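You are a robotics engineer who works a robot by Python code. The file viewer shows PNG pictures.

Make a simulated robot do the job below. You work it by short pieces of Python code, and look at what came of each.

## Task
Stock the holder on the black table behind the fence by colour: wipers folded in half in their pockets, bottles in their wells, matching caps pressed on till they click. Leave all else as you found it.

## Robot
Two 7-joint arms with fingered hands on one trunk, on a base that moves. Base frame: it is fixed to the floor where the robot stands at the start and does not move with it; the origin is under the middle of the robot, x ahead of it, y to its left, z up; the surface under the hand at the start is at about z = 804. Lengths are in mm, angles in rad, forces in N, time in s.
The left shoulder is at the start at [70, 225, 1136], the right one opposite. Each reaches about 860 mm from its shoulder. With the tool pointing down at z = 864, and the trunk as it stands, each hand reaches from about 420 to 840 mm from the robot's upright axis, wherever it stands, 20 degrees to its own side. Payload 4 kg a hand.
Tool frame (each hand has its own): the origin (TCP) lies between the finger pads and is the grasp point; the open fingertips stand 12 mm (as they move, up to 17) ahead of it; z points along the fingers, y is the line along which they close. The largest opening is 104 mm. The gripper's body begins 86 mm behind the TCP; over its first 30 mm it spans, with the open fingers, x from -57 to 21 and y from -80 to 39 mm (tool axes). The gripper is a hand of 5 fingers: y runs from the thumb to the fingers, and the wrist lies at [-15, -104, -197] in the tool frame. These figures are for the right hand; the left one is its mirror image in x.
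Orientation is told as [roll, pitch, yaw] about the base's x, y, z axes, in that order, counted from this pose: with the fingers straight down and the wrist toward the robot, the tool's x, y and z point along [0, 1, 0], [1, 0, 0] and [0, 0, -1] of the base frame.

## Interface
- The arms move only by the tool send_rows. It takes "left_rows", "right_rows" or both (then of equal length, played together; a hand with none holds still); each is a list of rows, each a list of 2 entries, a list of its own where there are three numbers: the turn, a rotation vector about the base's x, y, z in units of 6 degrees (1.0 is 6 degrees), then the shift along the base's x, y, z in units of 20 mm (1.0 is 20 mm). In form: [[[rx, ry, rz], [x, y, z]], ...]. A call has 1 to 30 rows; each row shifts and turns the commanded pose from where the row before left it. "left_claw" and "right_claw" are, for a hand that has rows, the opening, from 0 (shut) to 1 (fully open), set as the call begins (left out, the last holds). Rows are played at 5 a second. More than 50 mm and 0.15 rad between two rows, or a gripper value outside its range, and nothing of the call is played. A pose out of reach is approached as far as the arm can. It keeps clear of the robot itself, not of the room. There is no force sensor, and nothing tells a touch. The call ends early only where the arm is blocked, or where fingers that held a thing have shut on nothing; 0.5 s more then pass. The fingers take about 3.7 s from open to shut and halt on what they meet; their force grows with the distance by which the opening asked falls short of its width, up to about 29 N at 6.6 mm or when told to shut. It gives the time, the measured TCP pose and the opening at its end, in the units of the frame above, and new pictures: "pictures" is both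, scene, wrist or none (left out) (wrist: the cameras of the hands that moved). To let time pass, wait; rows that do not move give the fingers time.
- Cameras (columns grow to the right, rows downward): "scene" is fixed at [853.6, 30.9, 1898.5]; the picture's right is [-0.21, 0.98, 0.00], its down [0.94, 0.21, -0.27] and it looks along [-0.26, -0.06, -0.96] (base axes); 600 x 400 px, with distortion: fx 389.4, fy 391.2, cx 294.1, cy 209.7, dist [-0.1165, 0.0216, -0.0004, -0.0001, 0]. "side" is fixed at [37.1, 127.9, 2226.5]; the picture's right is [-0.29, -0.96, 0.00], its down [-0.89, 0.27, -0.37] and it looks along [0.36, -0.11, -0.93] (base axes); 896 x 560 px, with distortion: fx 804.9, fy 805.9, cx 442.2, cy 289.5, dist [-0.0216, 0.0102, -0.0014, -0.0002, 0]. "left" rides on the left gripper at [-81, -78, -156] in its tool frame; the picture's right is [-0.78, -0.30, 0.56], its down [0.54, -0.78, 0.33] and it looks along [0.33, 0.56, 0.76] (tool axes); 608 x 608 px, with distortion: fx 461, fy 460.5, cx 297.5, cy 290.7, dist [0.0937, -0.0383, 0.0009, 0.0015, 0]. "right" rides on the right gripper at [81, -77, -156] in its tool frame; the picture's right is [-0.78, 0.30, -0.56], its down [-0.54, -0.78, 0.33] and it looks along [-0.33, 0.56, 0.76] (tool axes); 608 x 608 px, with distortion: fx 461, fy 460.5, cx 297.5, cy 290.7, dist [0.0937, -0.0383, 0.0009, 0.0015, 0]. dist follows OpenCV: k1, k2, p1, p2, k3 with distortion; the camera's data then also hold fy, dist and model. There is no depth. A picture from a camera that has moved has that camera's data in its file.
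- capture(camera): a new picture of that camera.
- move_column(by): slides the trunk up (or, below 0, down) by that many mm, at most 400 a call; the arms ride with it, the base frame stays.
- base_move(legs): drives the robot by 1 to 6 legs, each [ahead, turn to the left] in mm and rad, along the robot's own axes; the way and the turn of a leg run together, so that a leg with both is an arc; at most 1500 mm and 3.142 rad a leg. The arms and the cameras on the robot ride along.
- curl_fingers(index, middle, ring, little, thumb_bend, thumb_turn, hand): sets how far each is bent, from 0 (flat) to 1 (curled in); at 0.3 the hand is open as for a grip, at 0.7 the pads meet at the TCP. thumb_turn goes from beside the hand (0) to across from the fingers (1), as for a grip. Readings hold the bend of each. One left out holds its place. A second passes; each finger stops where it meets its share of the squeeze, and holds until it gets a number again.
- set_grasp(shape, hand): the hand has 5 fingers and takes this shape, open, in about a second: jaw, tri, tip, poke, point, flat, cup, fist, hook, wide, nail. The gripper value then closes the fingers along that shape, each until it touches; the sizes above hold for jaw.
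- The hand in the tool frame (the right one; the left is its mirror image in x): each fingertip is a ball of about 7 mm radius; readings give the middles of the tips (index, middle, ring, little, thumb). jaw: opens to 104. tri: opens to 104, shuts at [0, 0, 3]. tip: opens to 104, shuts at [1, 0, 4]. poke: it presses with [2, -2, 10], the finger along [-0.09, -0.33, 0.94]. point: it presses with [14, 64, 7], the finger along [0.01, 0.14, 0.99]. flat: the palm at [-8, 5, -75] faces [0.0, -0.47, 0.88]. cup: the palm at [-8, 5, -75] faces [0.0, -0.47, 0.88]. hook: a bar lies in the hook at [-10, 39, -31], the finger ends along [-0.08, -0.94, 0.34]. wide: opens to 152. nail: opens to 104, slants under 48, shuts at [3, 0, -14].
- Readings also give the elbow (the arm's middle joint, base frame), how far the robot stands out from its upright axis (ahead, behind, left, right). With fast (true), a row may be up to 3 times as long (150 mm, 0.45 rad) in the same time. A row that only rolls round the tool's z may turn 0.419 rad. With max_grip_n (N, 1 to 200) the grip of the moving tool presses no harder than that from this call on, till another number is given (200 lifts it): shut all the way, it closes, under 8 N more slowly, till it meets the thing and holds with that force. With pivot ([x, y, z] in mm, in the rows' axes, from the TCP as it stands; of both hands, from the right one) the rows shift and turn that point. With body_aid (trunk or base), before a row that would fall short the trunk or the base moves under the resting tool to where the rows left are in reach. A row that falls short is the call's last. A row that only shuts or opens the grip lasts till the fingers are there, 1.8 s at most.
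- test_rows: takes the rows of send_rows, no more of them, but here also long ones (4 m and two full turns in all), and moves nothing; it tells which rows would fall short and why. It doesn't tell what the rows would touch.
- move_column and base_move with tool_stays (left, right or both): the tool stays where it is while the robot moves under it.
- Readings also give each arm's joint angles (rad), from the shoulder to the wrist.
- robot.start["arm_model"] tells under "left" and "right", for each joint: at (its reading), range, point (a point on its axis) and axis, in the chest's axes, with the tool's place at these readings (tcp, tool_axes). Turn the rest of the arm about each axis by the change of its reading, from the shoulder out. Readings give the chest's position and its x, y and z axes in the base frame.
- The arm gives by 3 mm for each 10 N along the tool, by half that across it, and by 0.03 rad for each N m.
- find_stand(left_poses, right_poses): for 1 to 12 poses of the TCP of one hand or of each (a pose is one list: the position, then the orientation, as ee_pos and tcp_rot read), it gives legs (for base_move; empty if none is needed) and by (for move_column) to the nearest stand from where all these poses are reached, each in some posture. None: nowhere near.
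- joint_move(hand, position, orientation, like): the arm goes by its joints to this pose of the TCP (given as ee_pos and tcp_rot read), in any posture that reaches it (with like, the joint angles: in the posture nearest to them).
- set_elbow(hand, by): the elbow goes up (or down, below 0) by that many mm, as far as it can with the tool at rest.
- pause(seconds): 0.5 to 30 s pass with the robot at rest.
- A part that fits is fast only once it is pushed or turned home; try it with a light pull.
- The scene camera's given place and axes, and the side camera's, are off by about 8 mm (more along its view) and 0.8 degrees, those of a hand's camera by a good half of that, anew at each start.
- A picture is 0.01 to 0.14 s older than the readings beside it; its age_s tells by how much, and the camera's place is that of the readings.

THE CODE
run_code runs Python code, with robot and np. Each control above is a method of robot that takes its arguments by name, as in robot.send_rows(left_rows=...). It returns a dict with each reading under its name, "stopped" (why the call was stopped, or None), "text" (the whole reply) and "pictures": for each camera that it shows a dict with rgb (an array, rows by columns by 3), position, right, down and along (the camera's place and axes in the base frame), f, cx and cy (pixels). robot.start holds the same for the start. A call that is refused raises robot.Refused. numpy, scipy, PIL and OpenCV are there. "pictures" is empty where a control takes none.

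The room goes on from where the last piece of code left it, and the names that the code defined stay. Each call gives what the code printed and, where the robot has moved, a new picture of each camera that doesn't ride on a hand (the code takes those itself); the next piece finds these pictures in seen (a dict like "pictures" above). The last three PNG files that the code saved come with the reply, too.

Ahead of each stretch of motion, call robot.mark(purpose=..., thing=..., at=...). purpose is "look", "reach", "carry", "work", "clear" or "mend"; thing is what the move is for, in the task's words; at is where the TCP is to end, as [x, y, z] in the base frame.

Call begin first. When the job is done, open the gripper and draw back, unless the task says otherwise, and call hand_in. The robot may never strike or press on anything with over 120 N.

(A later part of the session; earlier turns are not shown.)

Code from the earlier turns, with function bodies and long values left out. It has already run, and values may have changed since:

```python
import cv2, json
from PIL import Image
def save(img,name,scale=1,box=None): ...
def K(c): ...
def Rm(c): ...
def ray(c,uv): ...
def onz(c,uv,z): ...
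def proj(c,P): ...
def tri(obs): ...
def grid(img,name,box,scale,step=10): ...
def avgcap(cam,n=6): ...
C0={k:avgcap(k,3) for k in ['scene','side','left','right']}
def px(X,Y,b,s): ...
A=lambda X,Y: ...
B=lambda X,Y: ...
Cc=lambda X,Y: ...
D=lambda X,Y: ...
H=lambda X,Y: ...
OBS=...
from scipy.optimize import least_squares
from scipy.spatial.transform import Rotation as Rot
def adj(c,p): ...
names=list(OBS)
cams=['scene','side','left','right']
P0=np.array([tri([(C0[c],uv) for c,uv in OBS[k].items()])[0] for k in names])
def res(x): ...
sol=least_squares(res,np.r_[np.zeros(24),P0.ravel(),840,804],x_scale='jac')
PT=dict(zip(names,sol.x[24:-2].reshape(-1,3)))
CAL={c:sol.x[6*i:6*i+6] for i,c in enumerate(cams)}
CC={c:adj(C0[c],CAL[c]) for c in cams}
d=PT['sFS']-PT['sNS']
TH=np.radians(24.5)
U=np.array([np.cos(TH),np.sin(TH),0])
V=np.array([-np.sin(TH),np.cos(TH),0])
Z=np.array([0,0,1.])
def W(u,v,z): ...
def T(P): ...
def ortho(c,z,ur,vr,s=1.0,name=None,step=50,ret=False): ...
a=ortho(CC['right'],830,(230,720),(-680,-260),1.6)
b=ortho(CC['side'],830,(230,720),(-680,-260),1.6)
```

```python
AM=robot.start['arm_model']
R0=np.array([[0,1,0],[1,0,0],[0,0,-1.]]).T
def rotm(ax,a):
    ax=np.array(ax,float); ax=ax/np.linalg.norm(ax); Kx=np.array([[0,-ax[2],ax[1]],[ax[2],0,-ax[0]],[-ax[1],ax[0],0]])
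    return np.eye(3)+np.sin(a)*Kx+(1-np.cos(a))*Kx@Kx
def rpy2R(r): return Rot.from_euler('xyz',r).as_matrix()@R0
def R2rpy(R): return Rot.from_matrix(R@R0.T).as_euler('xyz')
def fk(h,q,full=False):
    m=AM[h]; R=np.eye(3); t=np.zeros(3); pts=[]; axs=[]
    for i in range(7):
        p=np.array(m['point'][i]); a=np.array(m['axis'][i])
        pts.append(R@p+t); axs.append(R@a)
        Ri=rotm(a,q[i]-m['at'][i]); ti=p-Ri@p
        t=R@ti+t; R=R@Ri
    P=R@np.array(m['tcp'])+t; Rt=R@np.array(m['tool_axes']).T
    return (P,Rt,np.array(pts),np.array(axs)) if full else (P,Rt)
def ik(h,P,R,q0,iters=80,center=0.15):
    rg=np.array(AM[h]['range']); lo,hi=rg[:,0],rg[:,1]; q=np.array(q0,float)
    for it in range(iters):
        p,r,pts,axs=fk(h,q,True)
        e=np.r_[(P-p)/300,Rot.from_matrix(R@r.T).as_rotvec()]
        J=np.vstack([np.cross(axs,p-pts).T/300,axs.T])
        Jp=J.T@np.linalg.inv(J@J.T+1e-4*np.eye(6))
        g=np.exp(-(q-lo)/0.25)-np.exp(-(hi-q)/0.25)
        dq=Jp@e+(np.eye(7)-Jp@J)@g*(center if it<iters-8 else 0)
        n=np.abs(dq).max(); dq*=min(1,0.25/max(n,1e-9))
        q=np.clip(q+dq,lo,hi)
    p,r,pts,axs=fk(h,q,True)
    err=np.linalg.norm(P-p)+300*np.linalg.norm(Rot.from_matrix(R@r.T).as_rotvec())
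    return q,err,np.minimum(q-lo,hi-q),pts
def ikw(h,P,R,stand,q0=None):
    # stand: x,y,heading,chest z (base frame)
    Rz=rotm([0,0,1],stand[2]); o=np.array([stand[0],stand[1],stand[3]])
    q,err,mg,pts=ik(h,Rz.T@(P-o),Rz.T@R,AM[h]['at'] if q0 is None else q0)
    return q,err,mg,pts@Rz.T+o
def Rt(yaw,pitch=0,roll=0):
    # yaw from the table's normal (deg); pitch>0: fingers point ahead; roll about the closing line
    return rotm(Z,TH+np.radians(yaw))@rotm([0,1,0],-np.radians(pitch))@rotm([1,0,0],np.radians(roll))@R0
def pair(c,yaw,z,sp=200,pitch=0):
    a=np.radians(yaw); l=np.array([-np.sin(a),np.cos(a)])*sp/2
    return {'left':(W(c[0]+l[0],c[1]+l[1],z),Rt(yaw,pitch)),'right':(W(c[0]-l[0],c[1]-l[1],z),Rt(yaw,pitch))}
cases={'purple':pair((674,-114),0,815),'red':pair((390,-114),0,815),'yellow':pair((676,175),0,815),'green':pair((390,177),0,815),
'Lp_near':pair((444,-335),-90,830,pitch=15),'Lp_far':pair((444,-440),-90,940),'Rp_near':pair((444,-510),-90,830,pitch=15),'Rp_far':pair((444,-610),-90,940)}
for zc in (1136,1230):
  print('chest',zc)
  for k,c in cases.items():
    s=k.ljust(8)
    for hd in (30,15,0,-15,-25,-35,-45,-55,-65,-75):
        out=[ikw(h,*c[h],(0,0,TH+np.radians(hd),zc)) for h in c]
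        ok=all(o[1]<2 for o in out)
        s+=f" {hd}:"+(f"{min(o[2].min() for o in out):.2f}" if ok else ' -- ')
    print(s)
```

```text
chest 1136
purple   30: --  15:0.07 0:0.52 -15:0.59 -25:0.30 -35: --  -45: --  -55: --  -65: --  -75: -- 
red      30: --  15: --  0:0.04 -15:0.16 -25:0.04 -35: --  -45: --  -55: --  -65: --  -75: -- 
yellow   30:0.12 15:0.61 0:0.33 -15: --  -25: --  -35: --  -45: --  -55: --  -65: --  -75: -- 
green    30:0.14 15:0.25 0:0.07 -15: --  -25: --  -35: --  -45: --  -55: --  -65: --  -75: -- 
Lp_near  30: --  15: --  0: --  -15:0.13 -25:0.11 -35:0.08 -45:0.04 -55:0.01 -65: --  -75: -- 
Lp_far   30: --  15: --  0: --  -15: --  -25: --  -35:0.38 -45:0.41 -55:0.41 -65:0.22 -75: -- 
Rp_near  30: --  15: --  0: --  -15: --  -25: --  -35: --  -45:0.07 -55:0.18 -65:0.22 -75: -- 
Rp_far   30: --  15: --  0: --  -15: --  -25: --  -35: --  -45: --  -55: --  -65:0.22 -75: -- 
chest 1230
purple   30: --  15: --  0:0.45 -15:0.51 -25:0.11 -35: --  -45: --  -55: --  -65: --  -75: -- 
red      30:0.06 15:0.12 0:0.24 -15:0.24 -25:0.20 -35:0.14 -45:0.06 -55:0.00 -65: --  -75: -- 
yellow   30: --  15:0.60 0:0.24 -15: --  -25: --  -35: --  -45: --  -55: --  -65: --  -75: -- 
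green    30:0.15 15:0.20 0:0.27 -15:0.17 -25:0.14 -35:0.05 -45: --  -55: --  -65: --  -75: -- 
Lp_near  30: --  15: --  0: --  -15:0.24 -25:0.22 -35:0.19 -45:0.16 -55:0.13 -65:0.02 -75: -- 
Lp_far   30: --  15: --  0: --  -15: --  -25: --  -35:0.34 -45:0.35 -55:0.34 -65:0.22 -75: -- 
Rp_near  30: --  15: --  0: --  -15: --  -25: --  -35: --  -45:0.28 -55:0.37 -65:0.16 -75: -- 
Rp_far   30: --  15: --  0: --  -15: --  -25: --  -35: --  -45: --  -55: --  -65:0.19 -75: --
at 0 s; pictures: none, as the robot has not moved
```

```python
from scipy.interpolate import CubicSpline, PchipInterpolator
from scipy.spatial.transform import Slerp
ST={'r':robot.start}; CMD={}
def meas(h,r=None):
    r=r or ST['r']; return np.array(r[h+'_ee_pos'],float), rpy2R(r[h+'_tcp_rot'])
def sync():
    for h in ('left','right'): CMD[h]=meas(h)
sync()
def curve(h,wps,m=200,start=None):
    pts=[start or CMD[h]]+list(wps)
    P=np.array([p for p,_ in pts]); Rs=Rot.from_matrix([r for _,r in pts])
    rv=(Rs*Rs[0].inv()).as_rotvec()
    return P,rv,Rs[0]
def plan(wp,vmax=40,wmax=0.12,n=None,ease=True,start=None):
    # wp: {hand:[(P,R),...]} same count; one smooth path through them
    data={h:curve(h,w,start=(start or {}).get(h)) for h,w in wp.items()}
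    seg=np.max([np.maximum(np.linalg.norm(np.diff(P,axis=0),axis=1)/vmax,np.linalg.norm(np.diff(rv,axis=0),axis=1)/wmax) for P,rv,_ in data.values()],axis=0)+1e-6
    s=np.r_[0,np.cumsum(seg)]; Lr=s[-1]
    N=n or max(1,int(np.ceil(Lr+(2 if ease and Lr>1 else 0))))
    while True:
        w=np.ones(N)
        if ease and N>=4: w[0]=0.45; w[-1]=0.3; w[-2]=0.7
        if ease and N>=8: w[0]=0.3; w[1]=0.7
        t=np.cumsum(w)/w.sum()*Lr
        out={}; ok=True
        for h,(P,rv,r0) in data.items():
            p=PchipInterpolator(s,P)(t); r=(Rot.from_rotvec(PchipInterpolator(s,rv)(t))*r0).as_matrix()
            out[h]=list(zip(p,r))
            rows=torows(h,out[h],(start or {}).get(h))
            if max(np.linalg.norm(x[1])*20 for x in rows)>49 or max(np.linalg.norm(x[0])*np.radians(6) for x in rows)>0.146: ok=False
        if ok: return out
        N+=1
def torows(h,poses,start=None):
    p0,r0=start or CMD[h]; rows=[]
    for p,r in poses:
        rows.append([(Rot.from_matrix(r@r0.T).as_rotvec()/np.radians(6)).tolist(),((p-p0)/20).tolist()]); p0,r0=p,r
    return rows
def test(pl):
    r=robot.test_rows(**{h+'_rows':torows(h,p) for h,p in pl.items()}); print(r['text']); return r
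def show(r,hs=('left','right')):
    print('t',r['clock'],'stopped',r['stopped'],'base',r['robot x, y, heading'],'chest z',r['chest position'][2])
    for h in hs:
        p,R=meas(h,r); pc,Rc=CMD[h]
        print(' ',h,'T',T(p).round(1),'off',T(p-pc).round(1),'rot off',np.degrees(Rot.from_matrix(R@Rc.T).as_rotvec()).round(1),'w',r[h+'_width'],'q',r[h+'_joint angles'],'elbow',T(r[h+'_elbow']).round())
TIPS=[]
def play(pl,claw=None,pictures='none',quiet=False,**kw):
    n=len(next(iter(pl.values()))); assert n<=30,n
    a={h+'_rows':torows(h,p) for h,p in pl.items()}
    for h,c in (claw or {}).items(): a[h+'_claw']=c
    if pictures!='none': a['pictures']=pictures
    r=robot.send_rows(**a,**kw); ST['r']=r
    for h,p in pl.items(): CMD[h]=p[-1]; TIPS.append((h,r[h+'_shape'],r[h+'_width'],r[h+'_bend'],r[h+'_fingertips']))
    if not quiet: show(r,list(pl))
    if r['stopped']: print(r['text'])
    return r
def mask(im,col):
    hsv=cv2.cvtColor(im,cv2.COLOR_RGB2HSV); Hh,S,Vv=[hsv[...,i].astype(int) for i in range(3)]
    if col=='purple': return (Hh>125)&(Hh<150)&(S>70)
    if col=='red': return ((Hh<8)|(Hh>170))&(S>90)
    if col=='yellow': return (Hh>20)&(Hh<35)&(S>100)
    if col=='green': return (Hh>55)&(Hh<74)&(S>100)
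def edges(c,col,ur,vr,vs,us,z=805):
    im,uu,vv=ortho(c,z,ur,vr,2,ret=True); m=mask(im,col)
    for v in vs:
        j=np.argmin(abs(vv[0]-v)); k=uu[:,j][m[:,j]]
        if len(k): print('  v',v,'u',k.min(),k.max(),'mid',(k.min()+k.max())/2)
    for u in us:
        j=np.argmin(abs(uu[:,0]-u)); k=vv[j][m[j]]
        if len(k): print('  u',u,'v',k.min(),k.max(),'mid',(k.min()+k.max())/2)
for c in ('scene','side','left'):
    print(c); edges(CC[c],'purple',(530,820),(-260,30),[-5,-22,-60,-117,-170,-212,-228],[560,620,674,730,790])
def pair(c,yaw,z,sp=190,pitch=0,roll=8):
    a=np.radians(yaw); l=np.array([-np.sin(a),np.cos(a)])*sp/2
    return {'left':(W(c[0]+l[0],c[1]+l[1],z),Rt(yaw,pitch,-roll)),'right':(W(c[0]-l[0],c[1]-l[1],z),Rt(yaw,pitch,roll))}
g=pair((674,-117),0,865)
for h,sx in (('left',-81),('right',81)): print(h,'cam',T(g[h][0]+g[h][1]@np.array([sx,-77,-156])).round())
g1=pair((664,-117),0,930,sp=230); g2=pair((674,-117),0,812)
pl=plan({h:[g1[h],g[h],g2[h]] for h in g}); print(len(pl['left'])); _=test(pl)
```

```text
scene
  v -5 u 582.5 799.0 mid 690.75
  v -22 u 608.0 799.5 mid 703.75
  v -60 u 649.5 802.5 mid 726.0
  v -117 u 552.0 807.0 mid 679.5
  v -170 u 553.0 800.5 mid 676.75
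  v -212 u 549.0 798.5 mid 673.75
  v -228 u 547.5 799.0 mid 673.25
  u 560 v -236.0 12.5 mid -111.75
  u 620 v -237.5 11.0 mid -113.25
  u 674 v -244.0 10.5 mid -116.75
  u 730 v -242.0 6.5 mid -117.75
  u 790 v -238.5 10.5 mid -114.0
side
  v -5 u 549.0 797.5 mid 673.25
  v -22 u 551.5 797.5 mid 674.5
  v -60 u 553.5 800.5 mid 677.0
  v -117 u 552.0 804.5 mid 678.25
  v -170 u 552.5 637.0 mid 594.75
  v -212 u 548.5 796.0 mid 672.25
  v -228 u 546.5 796.5 mid 671.5
  u 560 v -234.5 12.5 mid -111.0
  u 620 v -237.0 -100.5 mid -168.75
  u 674 v -243.0 -217.5 mid -230.25
  u 730 v -241.0 6.0 mid -117.5
  u 790 v -237.5 10.0 mid -113.75
left
  v -5 u 587.0 628.0 mid 607.5
  v -22 u 573.0 598.5 mid 585.75
  v -60 u 555.0 799.0 mid 677.0
  v -117 u 553.0 803.5 mid 678.25
  v -170 u 554.5 798.0 mid 676.25
  v -212 u 550.5 795.5 mid 673.0
  v -228 u 554.5 796.0 mid 675.25
  u 560 v -236.0 -38.0 mid -137.0
  u 620 v -237.5 7.5 mid -115.0
  u 674 v -243.0 -33.5 mid -138.25
  u 730 v -241.0 -26.5 mid -133.75
  u 790 v -237.0 -35.0 mid -136.0
left cam [ 597.  -81. 1031.]
right cam [ 597. -153. 1031.]
19
every row is in reach
left fingertips at the last pose, as now bent (base frame): [[678.0, 278.0, 810.0], [672.0, 293.0, 807.0], [666.0, 310.0, 808.0], [656.0, 324.0, 825.0], [569.0, 235.0, 810.0]]
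right fingertips at the last pose, as now bent (base frame): [[751.0, 117.0, 810.0], [759.0, 102.0, 807.0], [766.0, 86.0, 808.0], [772.0, 69.0, 825.0], [647.0, 63.0, 810.0]]
at 0 s; pictures: scene, side
```

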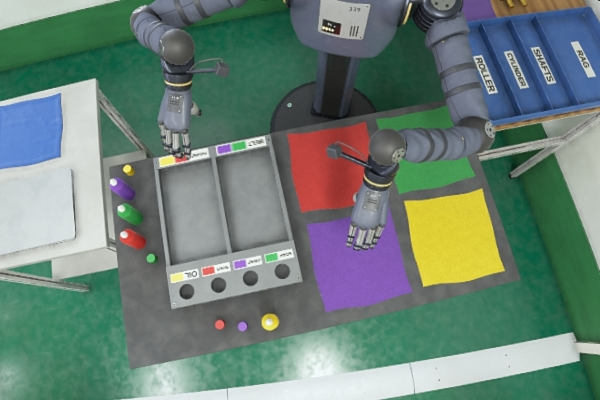

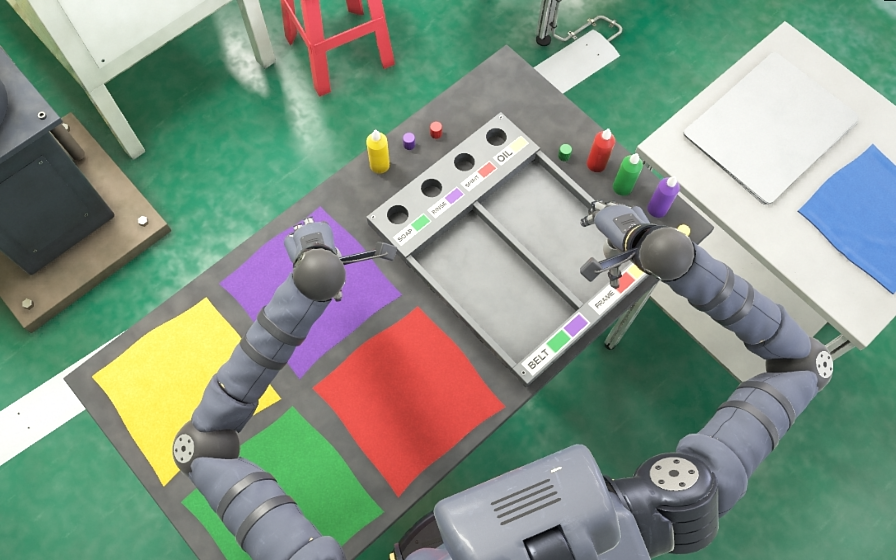

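```python
g=pair((674.5,-116),0,850); g1=pair((660,-118),0,925,sp=232)
robot.mark(purpose='reach',thing='purple wiper',at=pair((674.5,-116),0,815)['right'][0].round().tolist())
pl=plan({h:[g1[h],g[h]] for h in g})
r=play(pl,{'left':0.46,'right':0.46},pictures='wrist')
print(r['text'])
Image.fromarray(np.hstack([r['pictures']['left']['rgb'],r['pictures']['right']['rgb']])).save('a.png')
```

```text
t 4.0 stopped None base [0.7, -0.3, 0.001] chest z 1136.2
  left T [674.6 -20.4 849.7] off [ 0.1  0.6 -0.3] rot off [ 0.3 -0.1  0. ] w 47.7 q [0.862, 0.763, -0.86, 1.712, 0.559, -1.401, 1.175] elbow [427. 291. 984.]
  right T [ 674.5 -210.4  850.1] off [-0.   0.6  0.1] rot off [ 0.  -0.1  0.3] w 47.3 q [1.241, -0.045, -1.152, 0.785, 0.937, -0.969, 0.387] elbow [ 270. -334. 1037.]
clock: 4.0
left_ee_pos: [622.3, 261.2, 849.7]
left_tcp_rot: [-0.136, -0.004, 0.428]
left_width: 47.7
left_shape: jaw
left_bend: [0.52, 0.52, 0.52, 0.51, 0.5, 1.0]
left_fingertips: [[-6.6, 30.9, 3.4], [10.7, 31.0, 4.2], [27.5, 30.4, -0.3], [43.0, 33.5, -11.8], [-0.1, -31.5, 2.9]]
left_joint angles: [0.862, 0.763, -0.86, 1.712, 0.559, -1.401, 1.175]
left_elbow: [268.0, 442.0, 984.0]
right_ee_pos: [701.0, 88.2, 850.1]
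right_tcp_rot: [0.139, -0.002, 0.433]
right_width: 47.3
right_shape: jaw
right_bend: [0.52, 0.52, 0.51, 0.51, 0.52, 1.0]
right_fingertips: [[6.4, 30.5, 4.8], [-11.3, 31.0, 3.8], [-27.5, 32.4, 0.3], [-42.3, 34.5, -12.1], [-0.3, -32.6, 3.0]]
right_joint angles: [1.241, -0.045, -1.152, 0.785, 0.937, -0.969, 0.387]
right_elbow: [384.0, -192.0, 1037.0]
left joints allow a turn about the tool's z of: [2.618, -2.443]
right joints allow a turn about the tool's z of: [0.873, -0.524]
trunk travel left (down, up): [-631.0, 309.0]
robot x, y, heading: [0.7, -0.3, 0.001]
stands out: [770.0, 270.0, 520.0, 310.0]
chest position: [0.2, 0.1, 1136.2]
chest axes: [[1.0, 0.0, -0.0002], [0.0, 1.0, -0.0001], [0.0002, 0.0001, 1.0]]
at 4 s; pictures: scene, side, a.png
```

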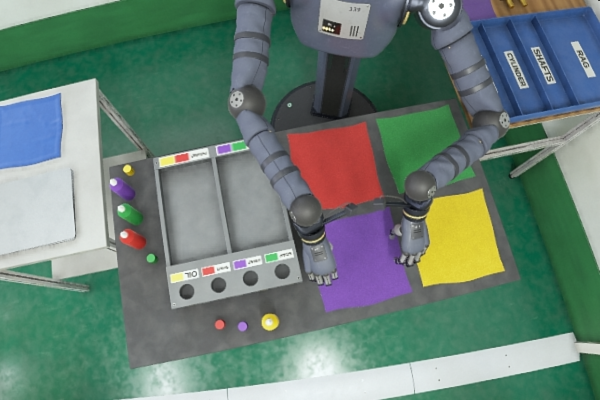

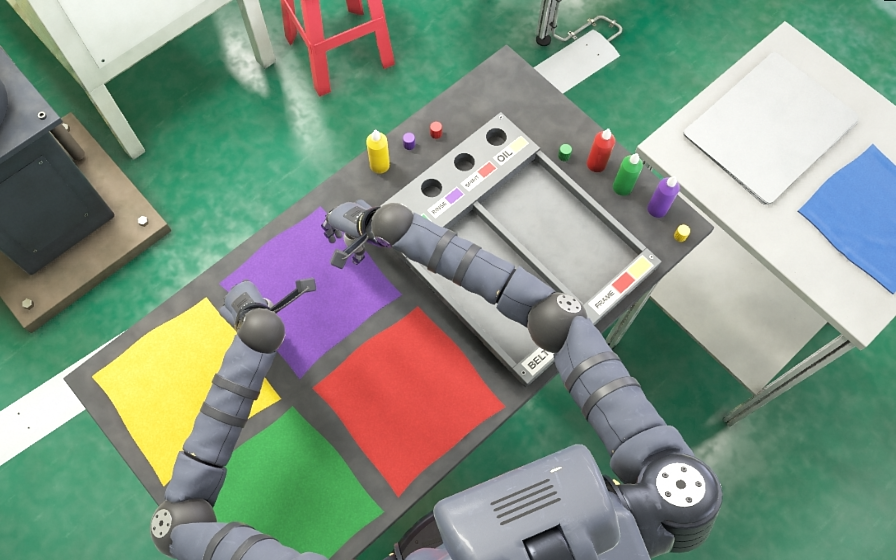

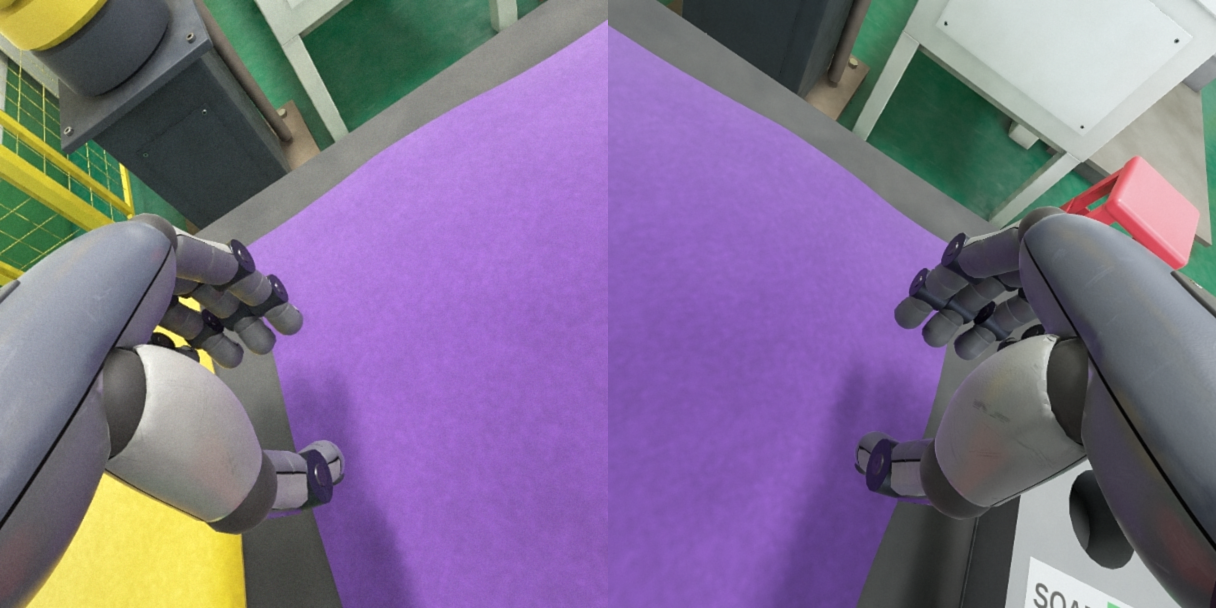

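```python
PH1=r['pictures']; 
def toolcal(h):
    P,R=meas(h,robot.start); p=CAL[h]; return np.r_[R.T@p[:3],R.T@p[3:]]
HC={h:toolcal(h) for h in ('left','right')}
def fix(c,h,r=None):
    if h in('scene','side'): return adj(c,CAL[h])
    # tool axes from the camera's told axes
    sx=1 if h=='right' else -1
    Rc0=Rm(robot.start['pictures'][h]); _,Rt0=meas(h,robot.start)
    R=Rm(c).T@Rc0@Rt0
    return adj(c,np.r_[R@HC[h][:3],R@HC[h][3:]])
for h in ('left','right'):
    print(h); edges(fix(PH1[h],h),'purple',(530,820),(-260,30),[-60,-117,-170],[600,674,690])
g=pair((674.5,-116),0,814.5)
pl=plan({h:[g[h]] for h in g},vmax=14)
r=play(pl,pictures='wrist')
for h in g: print(r[h+'_bend'],r[h+'_fingertips'])
def wr(r,name='a.png',s=1):
    ims=[r['pictures'][h]['rgb'] for h in ('left','right') if h in r['pictures']]
    save(np.hstack(ims),name,s)
wr(r)
```

```text
left
  v -60 u 583.0 798.5 mid 690.75
  v -117 u 629.0 803.0 mid 716.0
  v -170 u 708.0 797.5 mid 752.75
  u 600 v -96.5 2.0 mid -47.25
  u 674 v -147.5 6.5 mid -70.5
  u 690 v -158.0 5.5 mid -76.25
right
  v -60 u 711.5 800.5 mid 756.0
  v -117 u 626.5 805.5 mid 716.0
  v -170 u 580.0 800.0 mid 690.0
  u 600 v -237.5 -135.5 mid -186.5
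  u 674 v -249.5 -85.0 mid -167.25
  u 690 v -245.5 -74.5 mid -160.0
t 5.5 stopped None base [0.7, -0.3, 0.001] chest z 1136.7
  left T [674.8 -20.4 815.2] off [0.3 0.6 0.7] rot off [ 0.3 -0.2  0. ] w 47.9 q [0.808, 0.749, -0.88, 1.674, 0.51, -1.328, 1.192] elbow [420. 291. 972.]
  right T [ 674.9 -210.4  814.8] off [0.4 0.6 0.3] rot off [ 0.  -0.2  0.3] w 47.3 q [1.258, -0.051, -1.339, 0.714, 1.075, -0.838, 0.401] elbow [ 271. -331. 1040.]
[0.52, 0.52, 0.52, 0.51, 0.5, 1.0] [[-6.6, 30.9, 3.4], [10.7, 31.0, 4.2], [27.5, 30.4, -0.3], [43.0, 33.5, -11.8], [-0.1, -31.5, 2.9]]
[0.52, 0.52, 0.51, 0.51, 0.52, 1.0] [[6.4, 30.5, 4.8], [-11.3, 31.0, 3.8], [-27.5, 32.4, 0.3], [-42.3, 34.5, -12.1], [-0.3, -32.6, 3.0]]
at 5 s; pictures: scene, side, a.png
```

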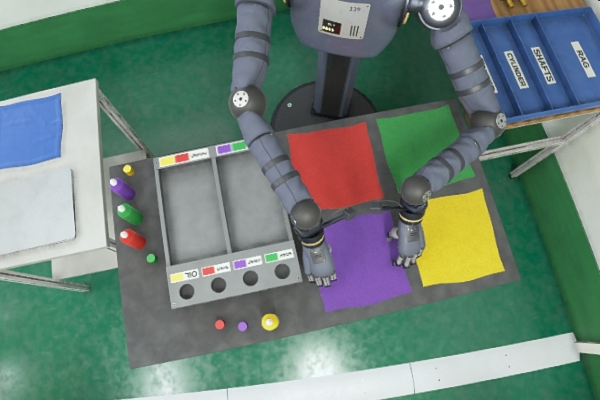

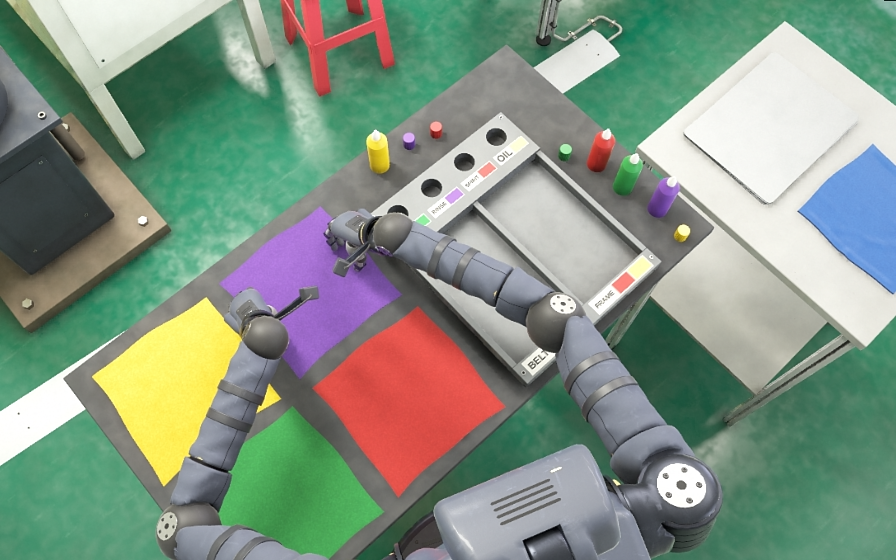

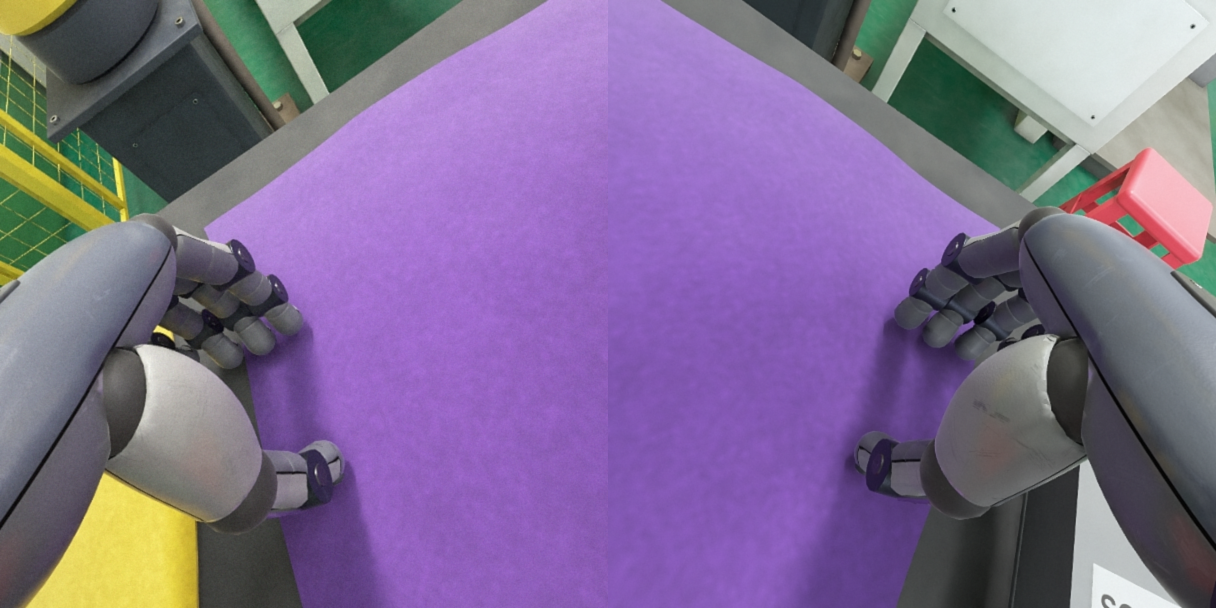

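```python
PH2=r['pictures']
g=pair((674.5,-116),0,812)
r=play(plan({h:[g[h]] for h in g},n=1),pictures='wrist')
for h in g: print(r[h+'_bend'],r[h+'_fingertips'])
PH3=r['pictures']
save(np.vstack([np.hstack([p['left']['rgb'][270:510,180:380],p['right']['rgb'][270:510,220:420]]) for p in (PH1,PH2,PH3)]),'a.png',1.8)
def shift(a,b,box):
    f=lambda im:cv2.cvtColor(im,cv2.COLOR_RGB2GRAY)[box[1]:box[3],box[0]:box[2]].astype(np.float32)
    w=np.eye(2,3,dtype=np.float32)
    try: cc,w=cv2.findTransformECC(f(a),f(b),w,cv2.MOTION_TRANSLATION,(3,100,1e-5),None,1); return w[:,2].round(2)
    except Exception as e: return None
for h,boxes in (('left',[(305,448,335,505),(262,275,290,310),(235,300,262,335)]),('right',[(258,435,288,490),(302,270,330,305),(332,295,358,328)])):
    for b in boxes: print(h,shift(PH1[h]['rgb'],PH2[h]['rgb'],b),shift(PH1[h]['rgb'],PH3[h]['rgb'],b))
```

```text
t 6.2 stopped None base [0.7, -0.3, 0.001] chest z 1136.7
  left T [675.  -20.4 814.4] off [0.5 0.6 2.4] rot off [ 0.4 -0.4  0. ] w 48.1 q [0.806, 0.749, -0.881, 1.672, 0.504, -1.325, 1.194] elbow [419. 290. 971.]
  right T [ 675.  -210.2  813.7] off [0.5 0.8 1.7] rot off [ 0.1 -0.3  0.3] w 47.4 q [1.255, -0.052, -1.337, 0.709, 1.072, -0.833, 0.4] elbow [ 271. -330. 1039.]
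[0.52, 0.52, 0.52, 0.51, 0.5, 1.0] [[-6.6, 30.9, 3.4], [10.9, 30.9, 3.4], [27.5, 30.4, -0.3], [43.0, 33.5, -11.8], [-0.1, -31.5, 2.9]]
[0.52, 0.52, 0.51, 0.51, 0.52, 1.0] [[6.4, 30.5, 4.8], [-11.3, 31.0, 3.8], [-27.5, 32.4, 0.3], [-42.3, 34.5, -12.1], [-0.3, -32.6, 3.0]]
left [0.01 0.01] [0.01 0.02]
left [ 0.03 -0.05] [ 0.05 -0.05]
left [-0.05 -0.26] [-0.56 -0.81]
right [-0.04 -0.05] [-0.03 -0.08]
right [-0.02 -0.08] [-0.01 -0.09]
right [-0.05 -0.01] [ 0.1  -0.12]
at 6 s; pictures: scene, side, a.png
```

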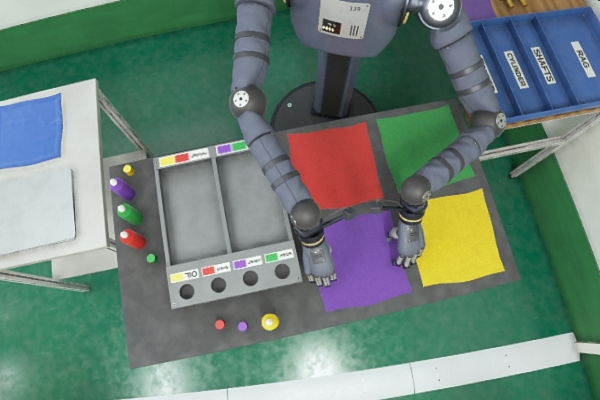

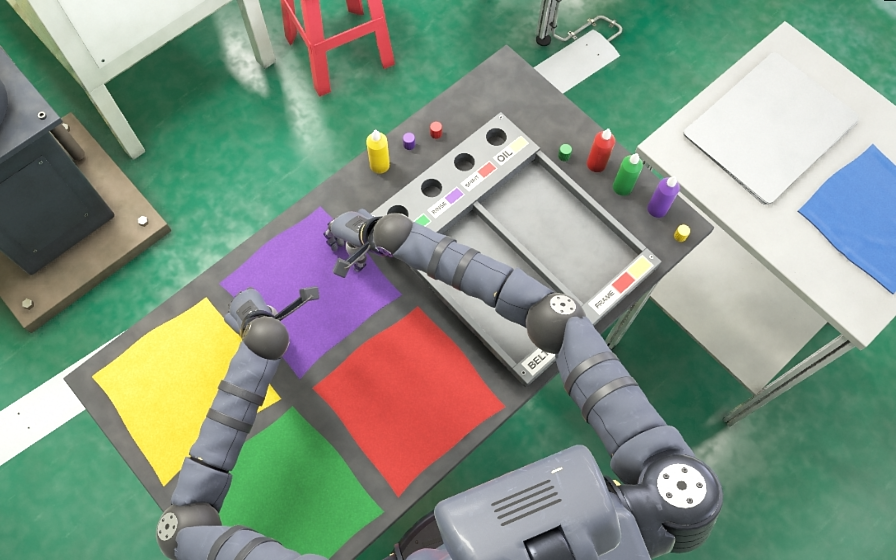

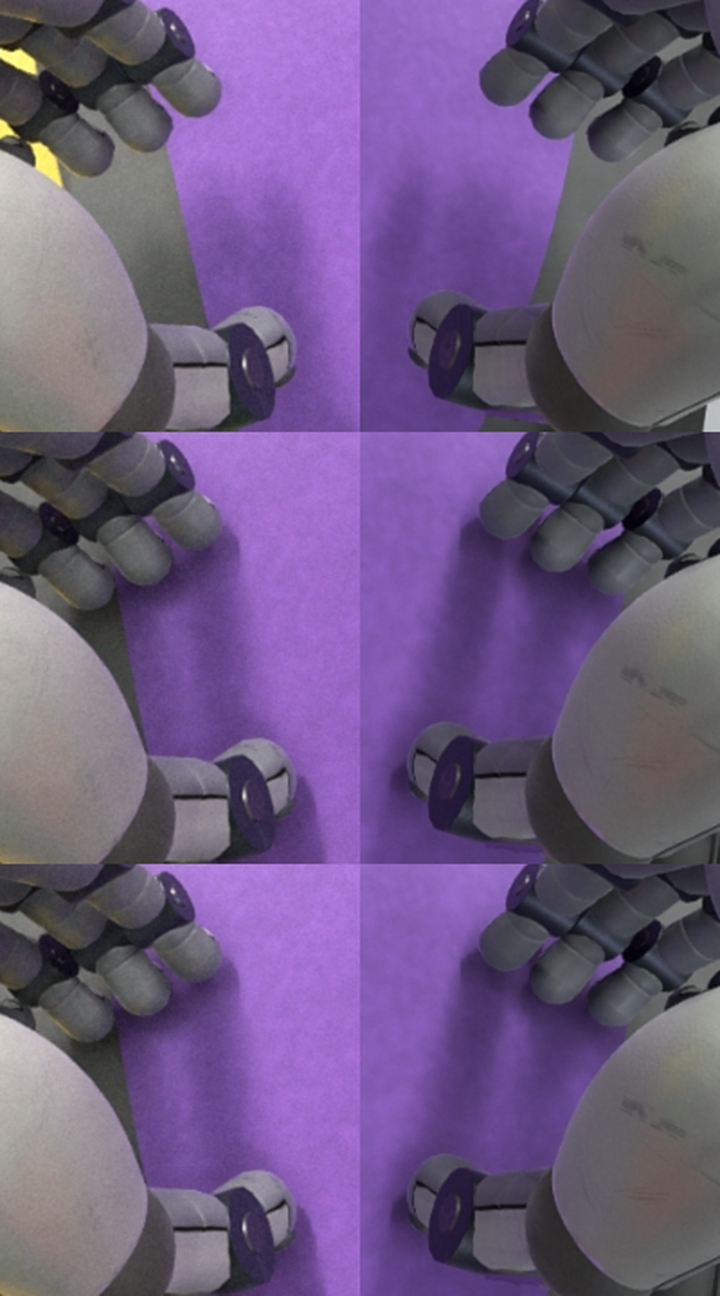

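```python
g=pair((674.5,-116),0,811.5,pitch=1.5,roll=6)
robot.mark(purpose='reach',thing='purple wiper',at=g['right'][0].round().tolist())
pl={h:[g[h]]*5 for h in g}
r=play(pl,{'left':0.2,'right':0.2},pictures='wrist')
for h in g: print(r[h+'_bend'],r[h+'_fingertips'])
wr(r)
```

```text
t 7.3 stopped stopped in row 5 (left hand): the held thing left the tool; the commanded pose is now the measured one base [0.7, -0.3, 0.001] chest z 1136.0
  left T [674.5 -20.9 812.4] off [-0.   0.1  0.9] rot off [-0.2 -0.3  0. ] w 16.5 q [0.808, 0.742, -0.897, 1.679, 0.468, -1.34, 1.201] elbow [419. 288. 970.]
  right T [ 674.6 -210.6  811.6] off [0.1 0.4 0.1] rot off [-0.1 -0.   0. ] w 16.5 q [1.281, -0.033, -1.436, 0.759, 1.065, -0.803, 0.487] elbow [ 271. -337. 1044.]
clock: 7.3
left_ee_pos: [622.4, 260.7, 812.4]
left_tcp_rot: [-0.11, -0.03, 0.428]
left_width: 16.5
left_shape: jaw
left_bend: [0.69, 0.68, 0.63, 0.64, 0.66, 1.0]
left_fingertips: [[-4.9, 10.7, 2.1], [11.5, 12.8, 1.3], [26.6, 16.1, 0.3], [42.8, 17.6, -11.6], [-0.9, -1.7, -2.0]]
left_joint angles: [0.808, 0.742, -0.897, 1.679, 0.468, -1.34, 1.201]
left_elbow: [262.0, 436.0, 970.0]
right_ee_pos: [701.2, 88.1, 811.6]
right_tcp_rot: [0.103, -0.026, 0.428]
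right_width: 16.5
right_shape: jaw
right_bend: [0.7, 0.66, 0.64, 0.64, 0.65, 1.0]
right_fingertips: [[6.3, 10.8, 1.4], [-11.1, 14.0, 2.4], [-27.6, 15.2, -0.3], [-42.9, 18.4, -12.2], [0.4, -3.0, -2.4]]
right_joint angles: [1.281, -0.033, -1.436, 0.759, 1.065, -0.803, 0.487]
right_elbow: [386.0, -194.0, 1044.0]
left joints allow a turn about the tool's z of: [2.618, -2.269]
right joints allow a turn about the tool's z of: [0.873, -0.524]
trunk travel left (down, up): [-631.0, 309.0]
robot x, y, heading: [0.7, -0.3, 0.001]
stands out: [760.0, 270.0, 520.0, 310.0]
chest position: [-0.1, 0.1, 1136.0]
chest axes: [[1.0, 0.0, 0.0001], [0.0, 1.0, -0.0001], [-0.0001, 0.0001, 1.0]]
stopped in row 5 (left hand): the held thing left the tool; the commanded pose is now the measured one
[0.69, 0.68, 0.63, 0.64, 0.66, 1.0] [[-4.9, 10.7, 2.1], [11.5, 12.8, 1.3], [26.6, 16.1, 0.3], [42.8, 17.6, -11.6], [-0.9, -1.7, -2.0]]
[0.7, 0.66, 0.64, 0.64, 0.65, 1.0] [[6.3, 10.8, 1.4], [-11.1, 14.0, 2.4], [-27.6, 15.2, -0.3], [-42.9, 18.4, -12.2], [0.4, -3.0, -2.4]]
at 8 s; pictures: scene, side, a.png
```

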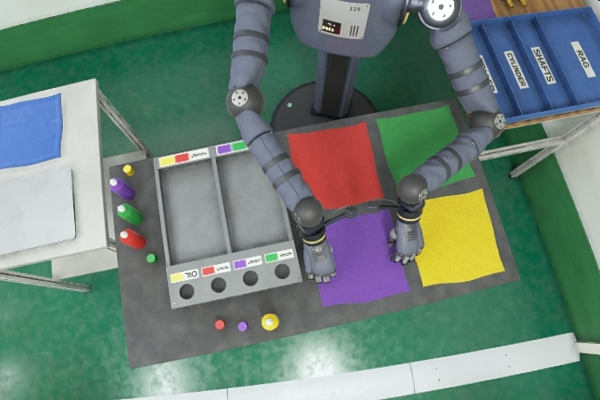

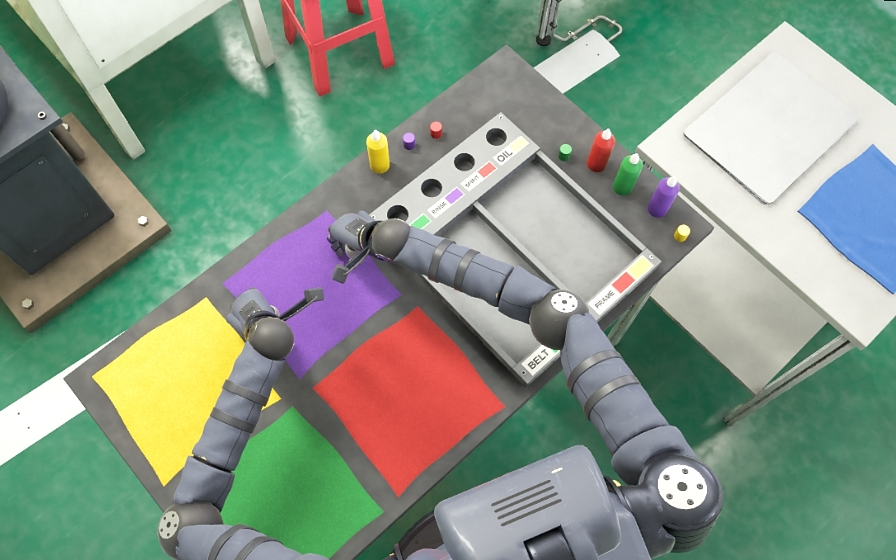

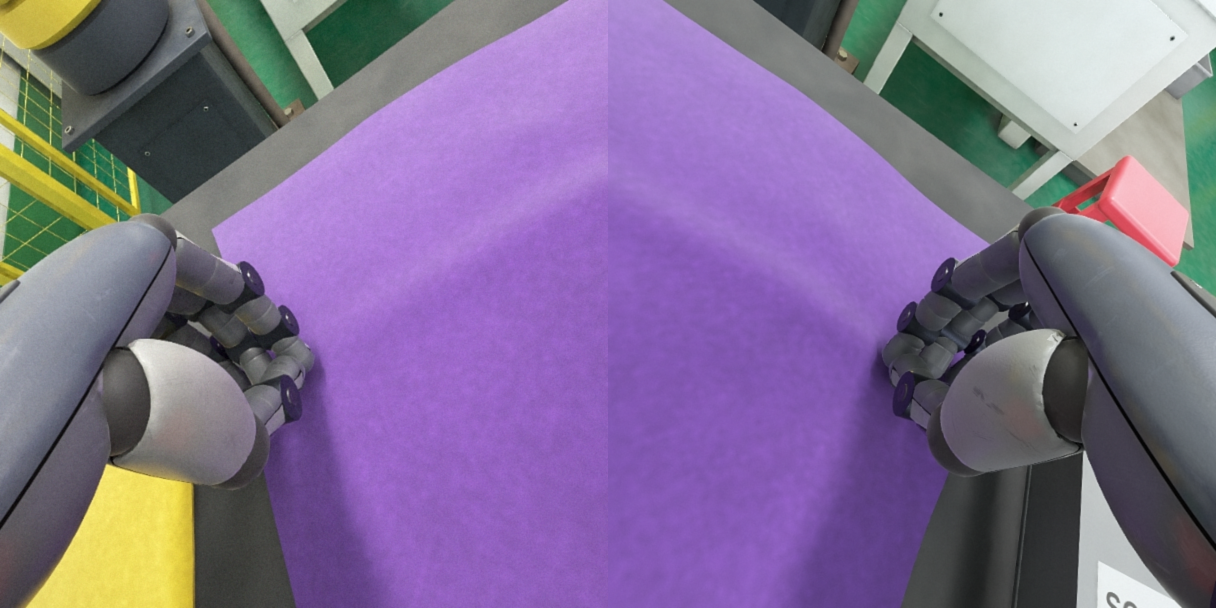

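```python
sync()
PH4=r['pictures']
save(np.hstack([PH4['left']['rgb'][240:500,170:400],PH4['right']['rgb'][240:500,200:430]]),'a.png',3)
def look(n=2):
    return {c:fix(avgcap(c,n),c) for c in ('scene','side')}
F=look()
a=ortho(F['scene'],805,(500,850),(-290,60),1.8); b=ortho(F['side'],805,(500,850),(-290,60),1.8)
save(np.hstack([a,b]),'b.png')
for c in F:
    print(c); edges(F[c],'purple',(515,820),(-260,30),[-5,-22,-60,-117,-170,-212,-228],[560,620,674,730,770])
```

```text
scene
  v -5 u 551.5 794.5 mid 673.0
  v -22 u 553.5 794.5 mid 674.0
  v -60 u 553.5 794.5 mid 674.0
  v -117 u 552.5 797.5 mid 675.0
  v -170 u 559.0 789.0 mid 674.0
  v -212 u 720.0 784.5 mid 752.25
  v -228 u 713.5 784.0 mid 748.75
  u 560 v -173.5 12.0 mid -80.75
  u 620 v -185.0 -5.0 mid -95.0
  u 674 v -182.5 -1.0 mid -91.75
  u 730 v -242.5 4.5 mid -119.0
  u 770 v -242.5 5.5 mid -118.5
side
  v -5 u 548.5 793.5 mid 671.0
  v -22 u 551.5 792.5 mid 672.0
  v -60 u 553.5 793.0 mid 673.25
  v -117 u 551.5 795.5 mid 673.5
  v -170 u 552.5 787.5 mid 670.0
  v -212 u 548.5 782.0 mid 665.25
  v -228 u 546.5 781.5 mid 664.0
  u 560 v -235.0 12.5 mid -111.25
  u 620 v -259.5 -31.0 mid -145.25
  u 674 v -208.5 -39.0 mid -123.75
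  u 730 v -205.0 -37.5 mid -121.25
  u 770 v -241.0 5.0 mid -118.0
at 8 s; pictures: a.png, b.png
```

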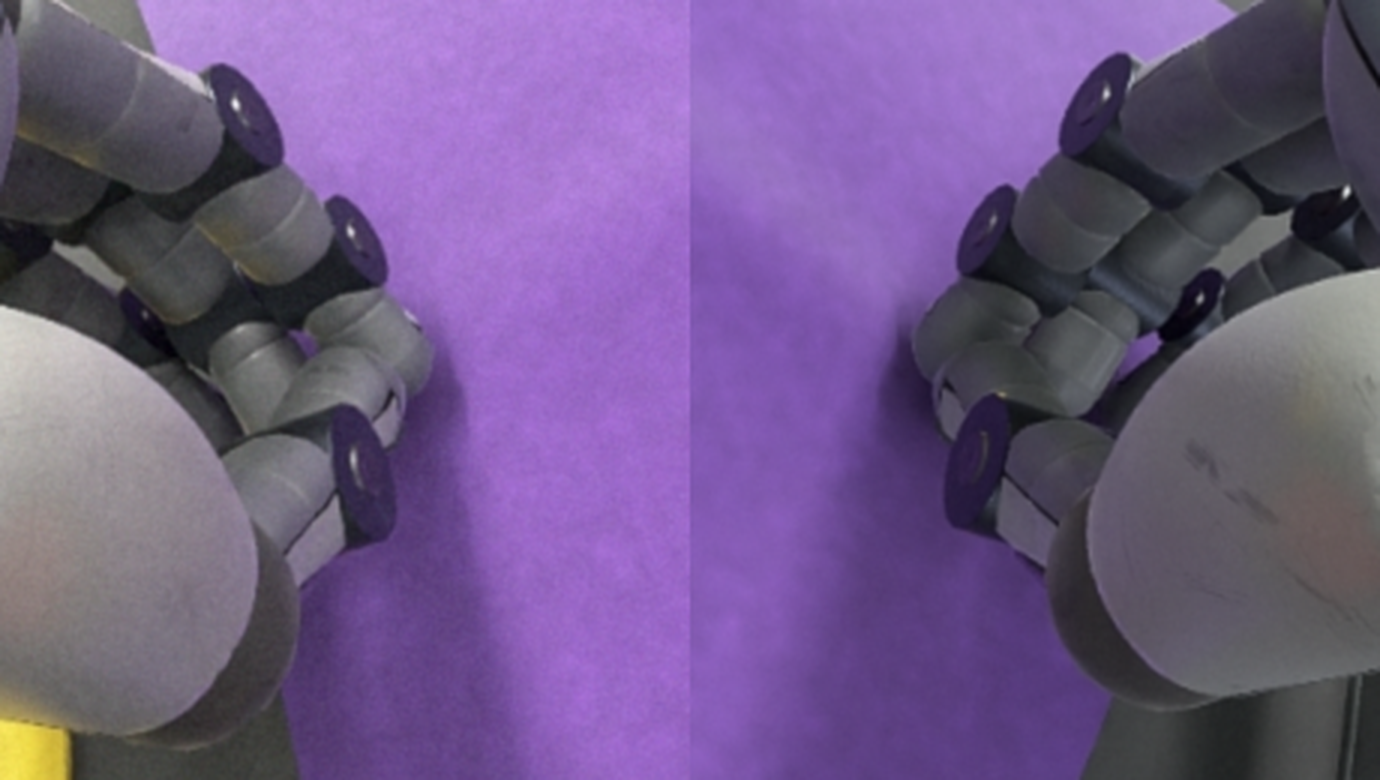

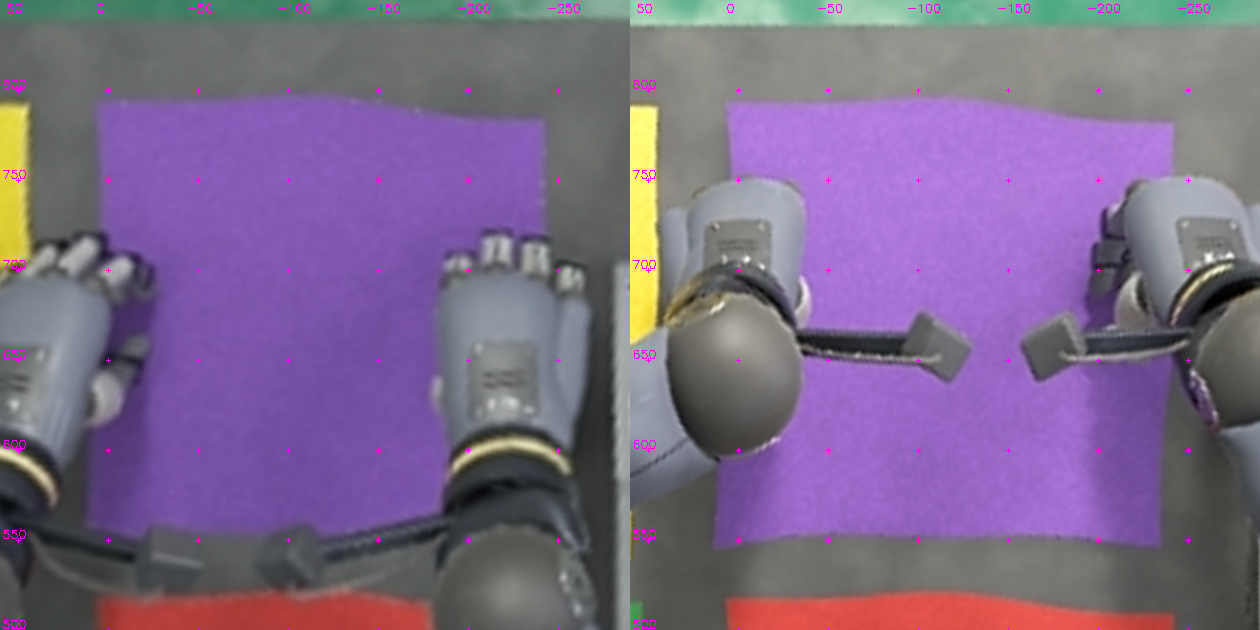

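```python
PW={h:fix(avgcap(h,6),h) for h in ('left','right')}
def enh(im):
    g=im.astype(float).mean(2); m=mask(im,'purple'); lo,hi=np.percentile(g[m],[1,99.5])
    return np.repeat(np.clip((g-lo)/(hi-lo),0,1)[...,None]*255,3,2).astype(np.uint8)
save(np.hstack([enh(PW[h]['rgb']) for h in PW]),'a.png')
rows=[]
for P_ in ({h:fix(PH3[h],h) for h in PW},PW):
    rows.append(np.hstack([ortho(P_[h],803,(560,830),(-290,60),1.7) for h in PW]))
save(np.vstack(rows),'b.png')
# plane sweep between the two hand cameras
def hp(im):
    g=im.astype(np.float32).mean(2); return cv2.GaussianBlur(g,(0,0),1.0)-cv2.GaussianBlur(g,(0,0),5)
def sweep(Pc,ur,vr,zs,win=9):
    sc=[]
    for z in zs:
        a,uu,vv=ortho(Pc['left'],z,ur,vr,1.5,ret=True); b,_,_=ortho(Pc['right'],z,ur,vr,1.5,ret=True)
        ok=cv2.erode((mask(a,'purple')&mask(b,'purple')).astype(np.uint8),np.ones((15,15))).astype(np.float32)
        a,b=hp(a)*ok,hp(b)*ok; G=lambda x:cv2.GaussianBlur(x,(0,0),win)
        sc.append(G(a*b)/np.sqrt(G(a*a)*G(b*b)+1e-3))
    sc=np.array(sc); return np.array(zs)[sc.argmax(0)],sc.max(0),uu,vv
zz,sc,uu,vv=sweep(PW,(600,810),(-200,-30),np.arange(795,835,1.))
for u in range(790,620,-10):
    i=np.argmin(abs(uu[:,0]-u)); print(u,' '.join(f"{zz[i,np.argmin(abs(vv[0]-v))]:.0f}({sc[i,np.argmin(abs(vv[0]-v))]:.1f})" for v in range(-76,-170,-20)))
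```

```text
790 797(0.3) 805(0.3) 795(0.4) 795(0.6) 795(0.5)
780 796(0.3) 795(0.5) 795(0.6) 795(0.6) 795(0.6)
770 796(0.4) 796(0.6) 795(0.6) 795(0.6) 795(0.7)
760 797(0.5) 795(0.6) 795(0.6) 795(0.6) 795(0.7)
750 797(0.6) 795(0.7) 795(0.6) 795(0.7) 795(0.8)
740 797(0.6) 796(0.7) 795(0.7) 795(0.8) 795(0.9)
730 796(0.7) 796(0.7) 795(0.8) 795(0.9) 795(0.9)
720 796(0.7) 797(0.8) 795(0.8) 795(0.9) 795(0.9)
710 797(0.6) 796(0.8) 796(0.9) 795(0.9) 795(0.8)
700 798(0.7) 797(0.9) 796(0.9) 795(0.9) 796(0.6)
690 798(0.6) 797(0.8) 796(0.9) 795(0.9) 795(0.7)
680 797(0.4) 796(0.8) 796(0.9) 796(0.9) 796(0.7)
670 795(0.1) 796(0.7) 796(0.9) 795(0.9) 795(0.2)
660 795(0.0) 796(0.7) 796(0.8) 795(0.8) 795(0.0)
650 795(0.0) 797(0.7) 796(0.7) 795(0.6) 795(0.0)
640 795(0.0) 798(0.2) 796(0.7) 795(0.1) 795(0.0)
630 795(0.0) 798(0.0) 800(0.4) 821(0.0) 795(0.0)
at 8 s; pictures: a.png, b.png
```

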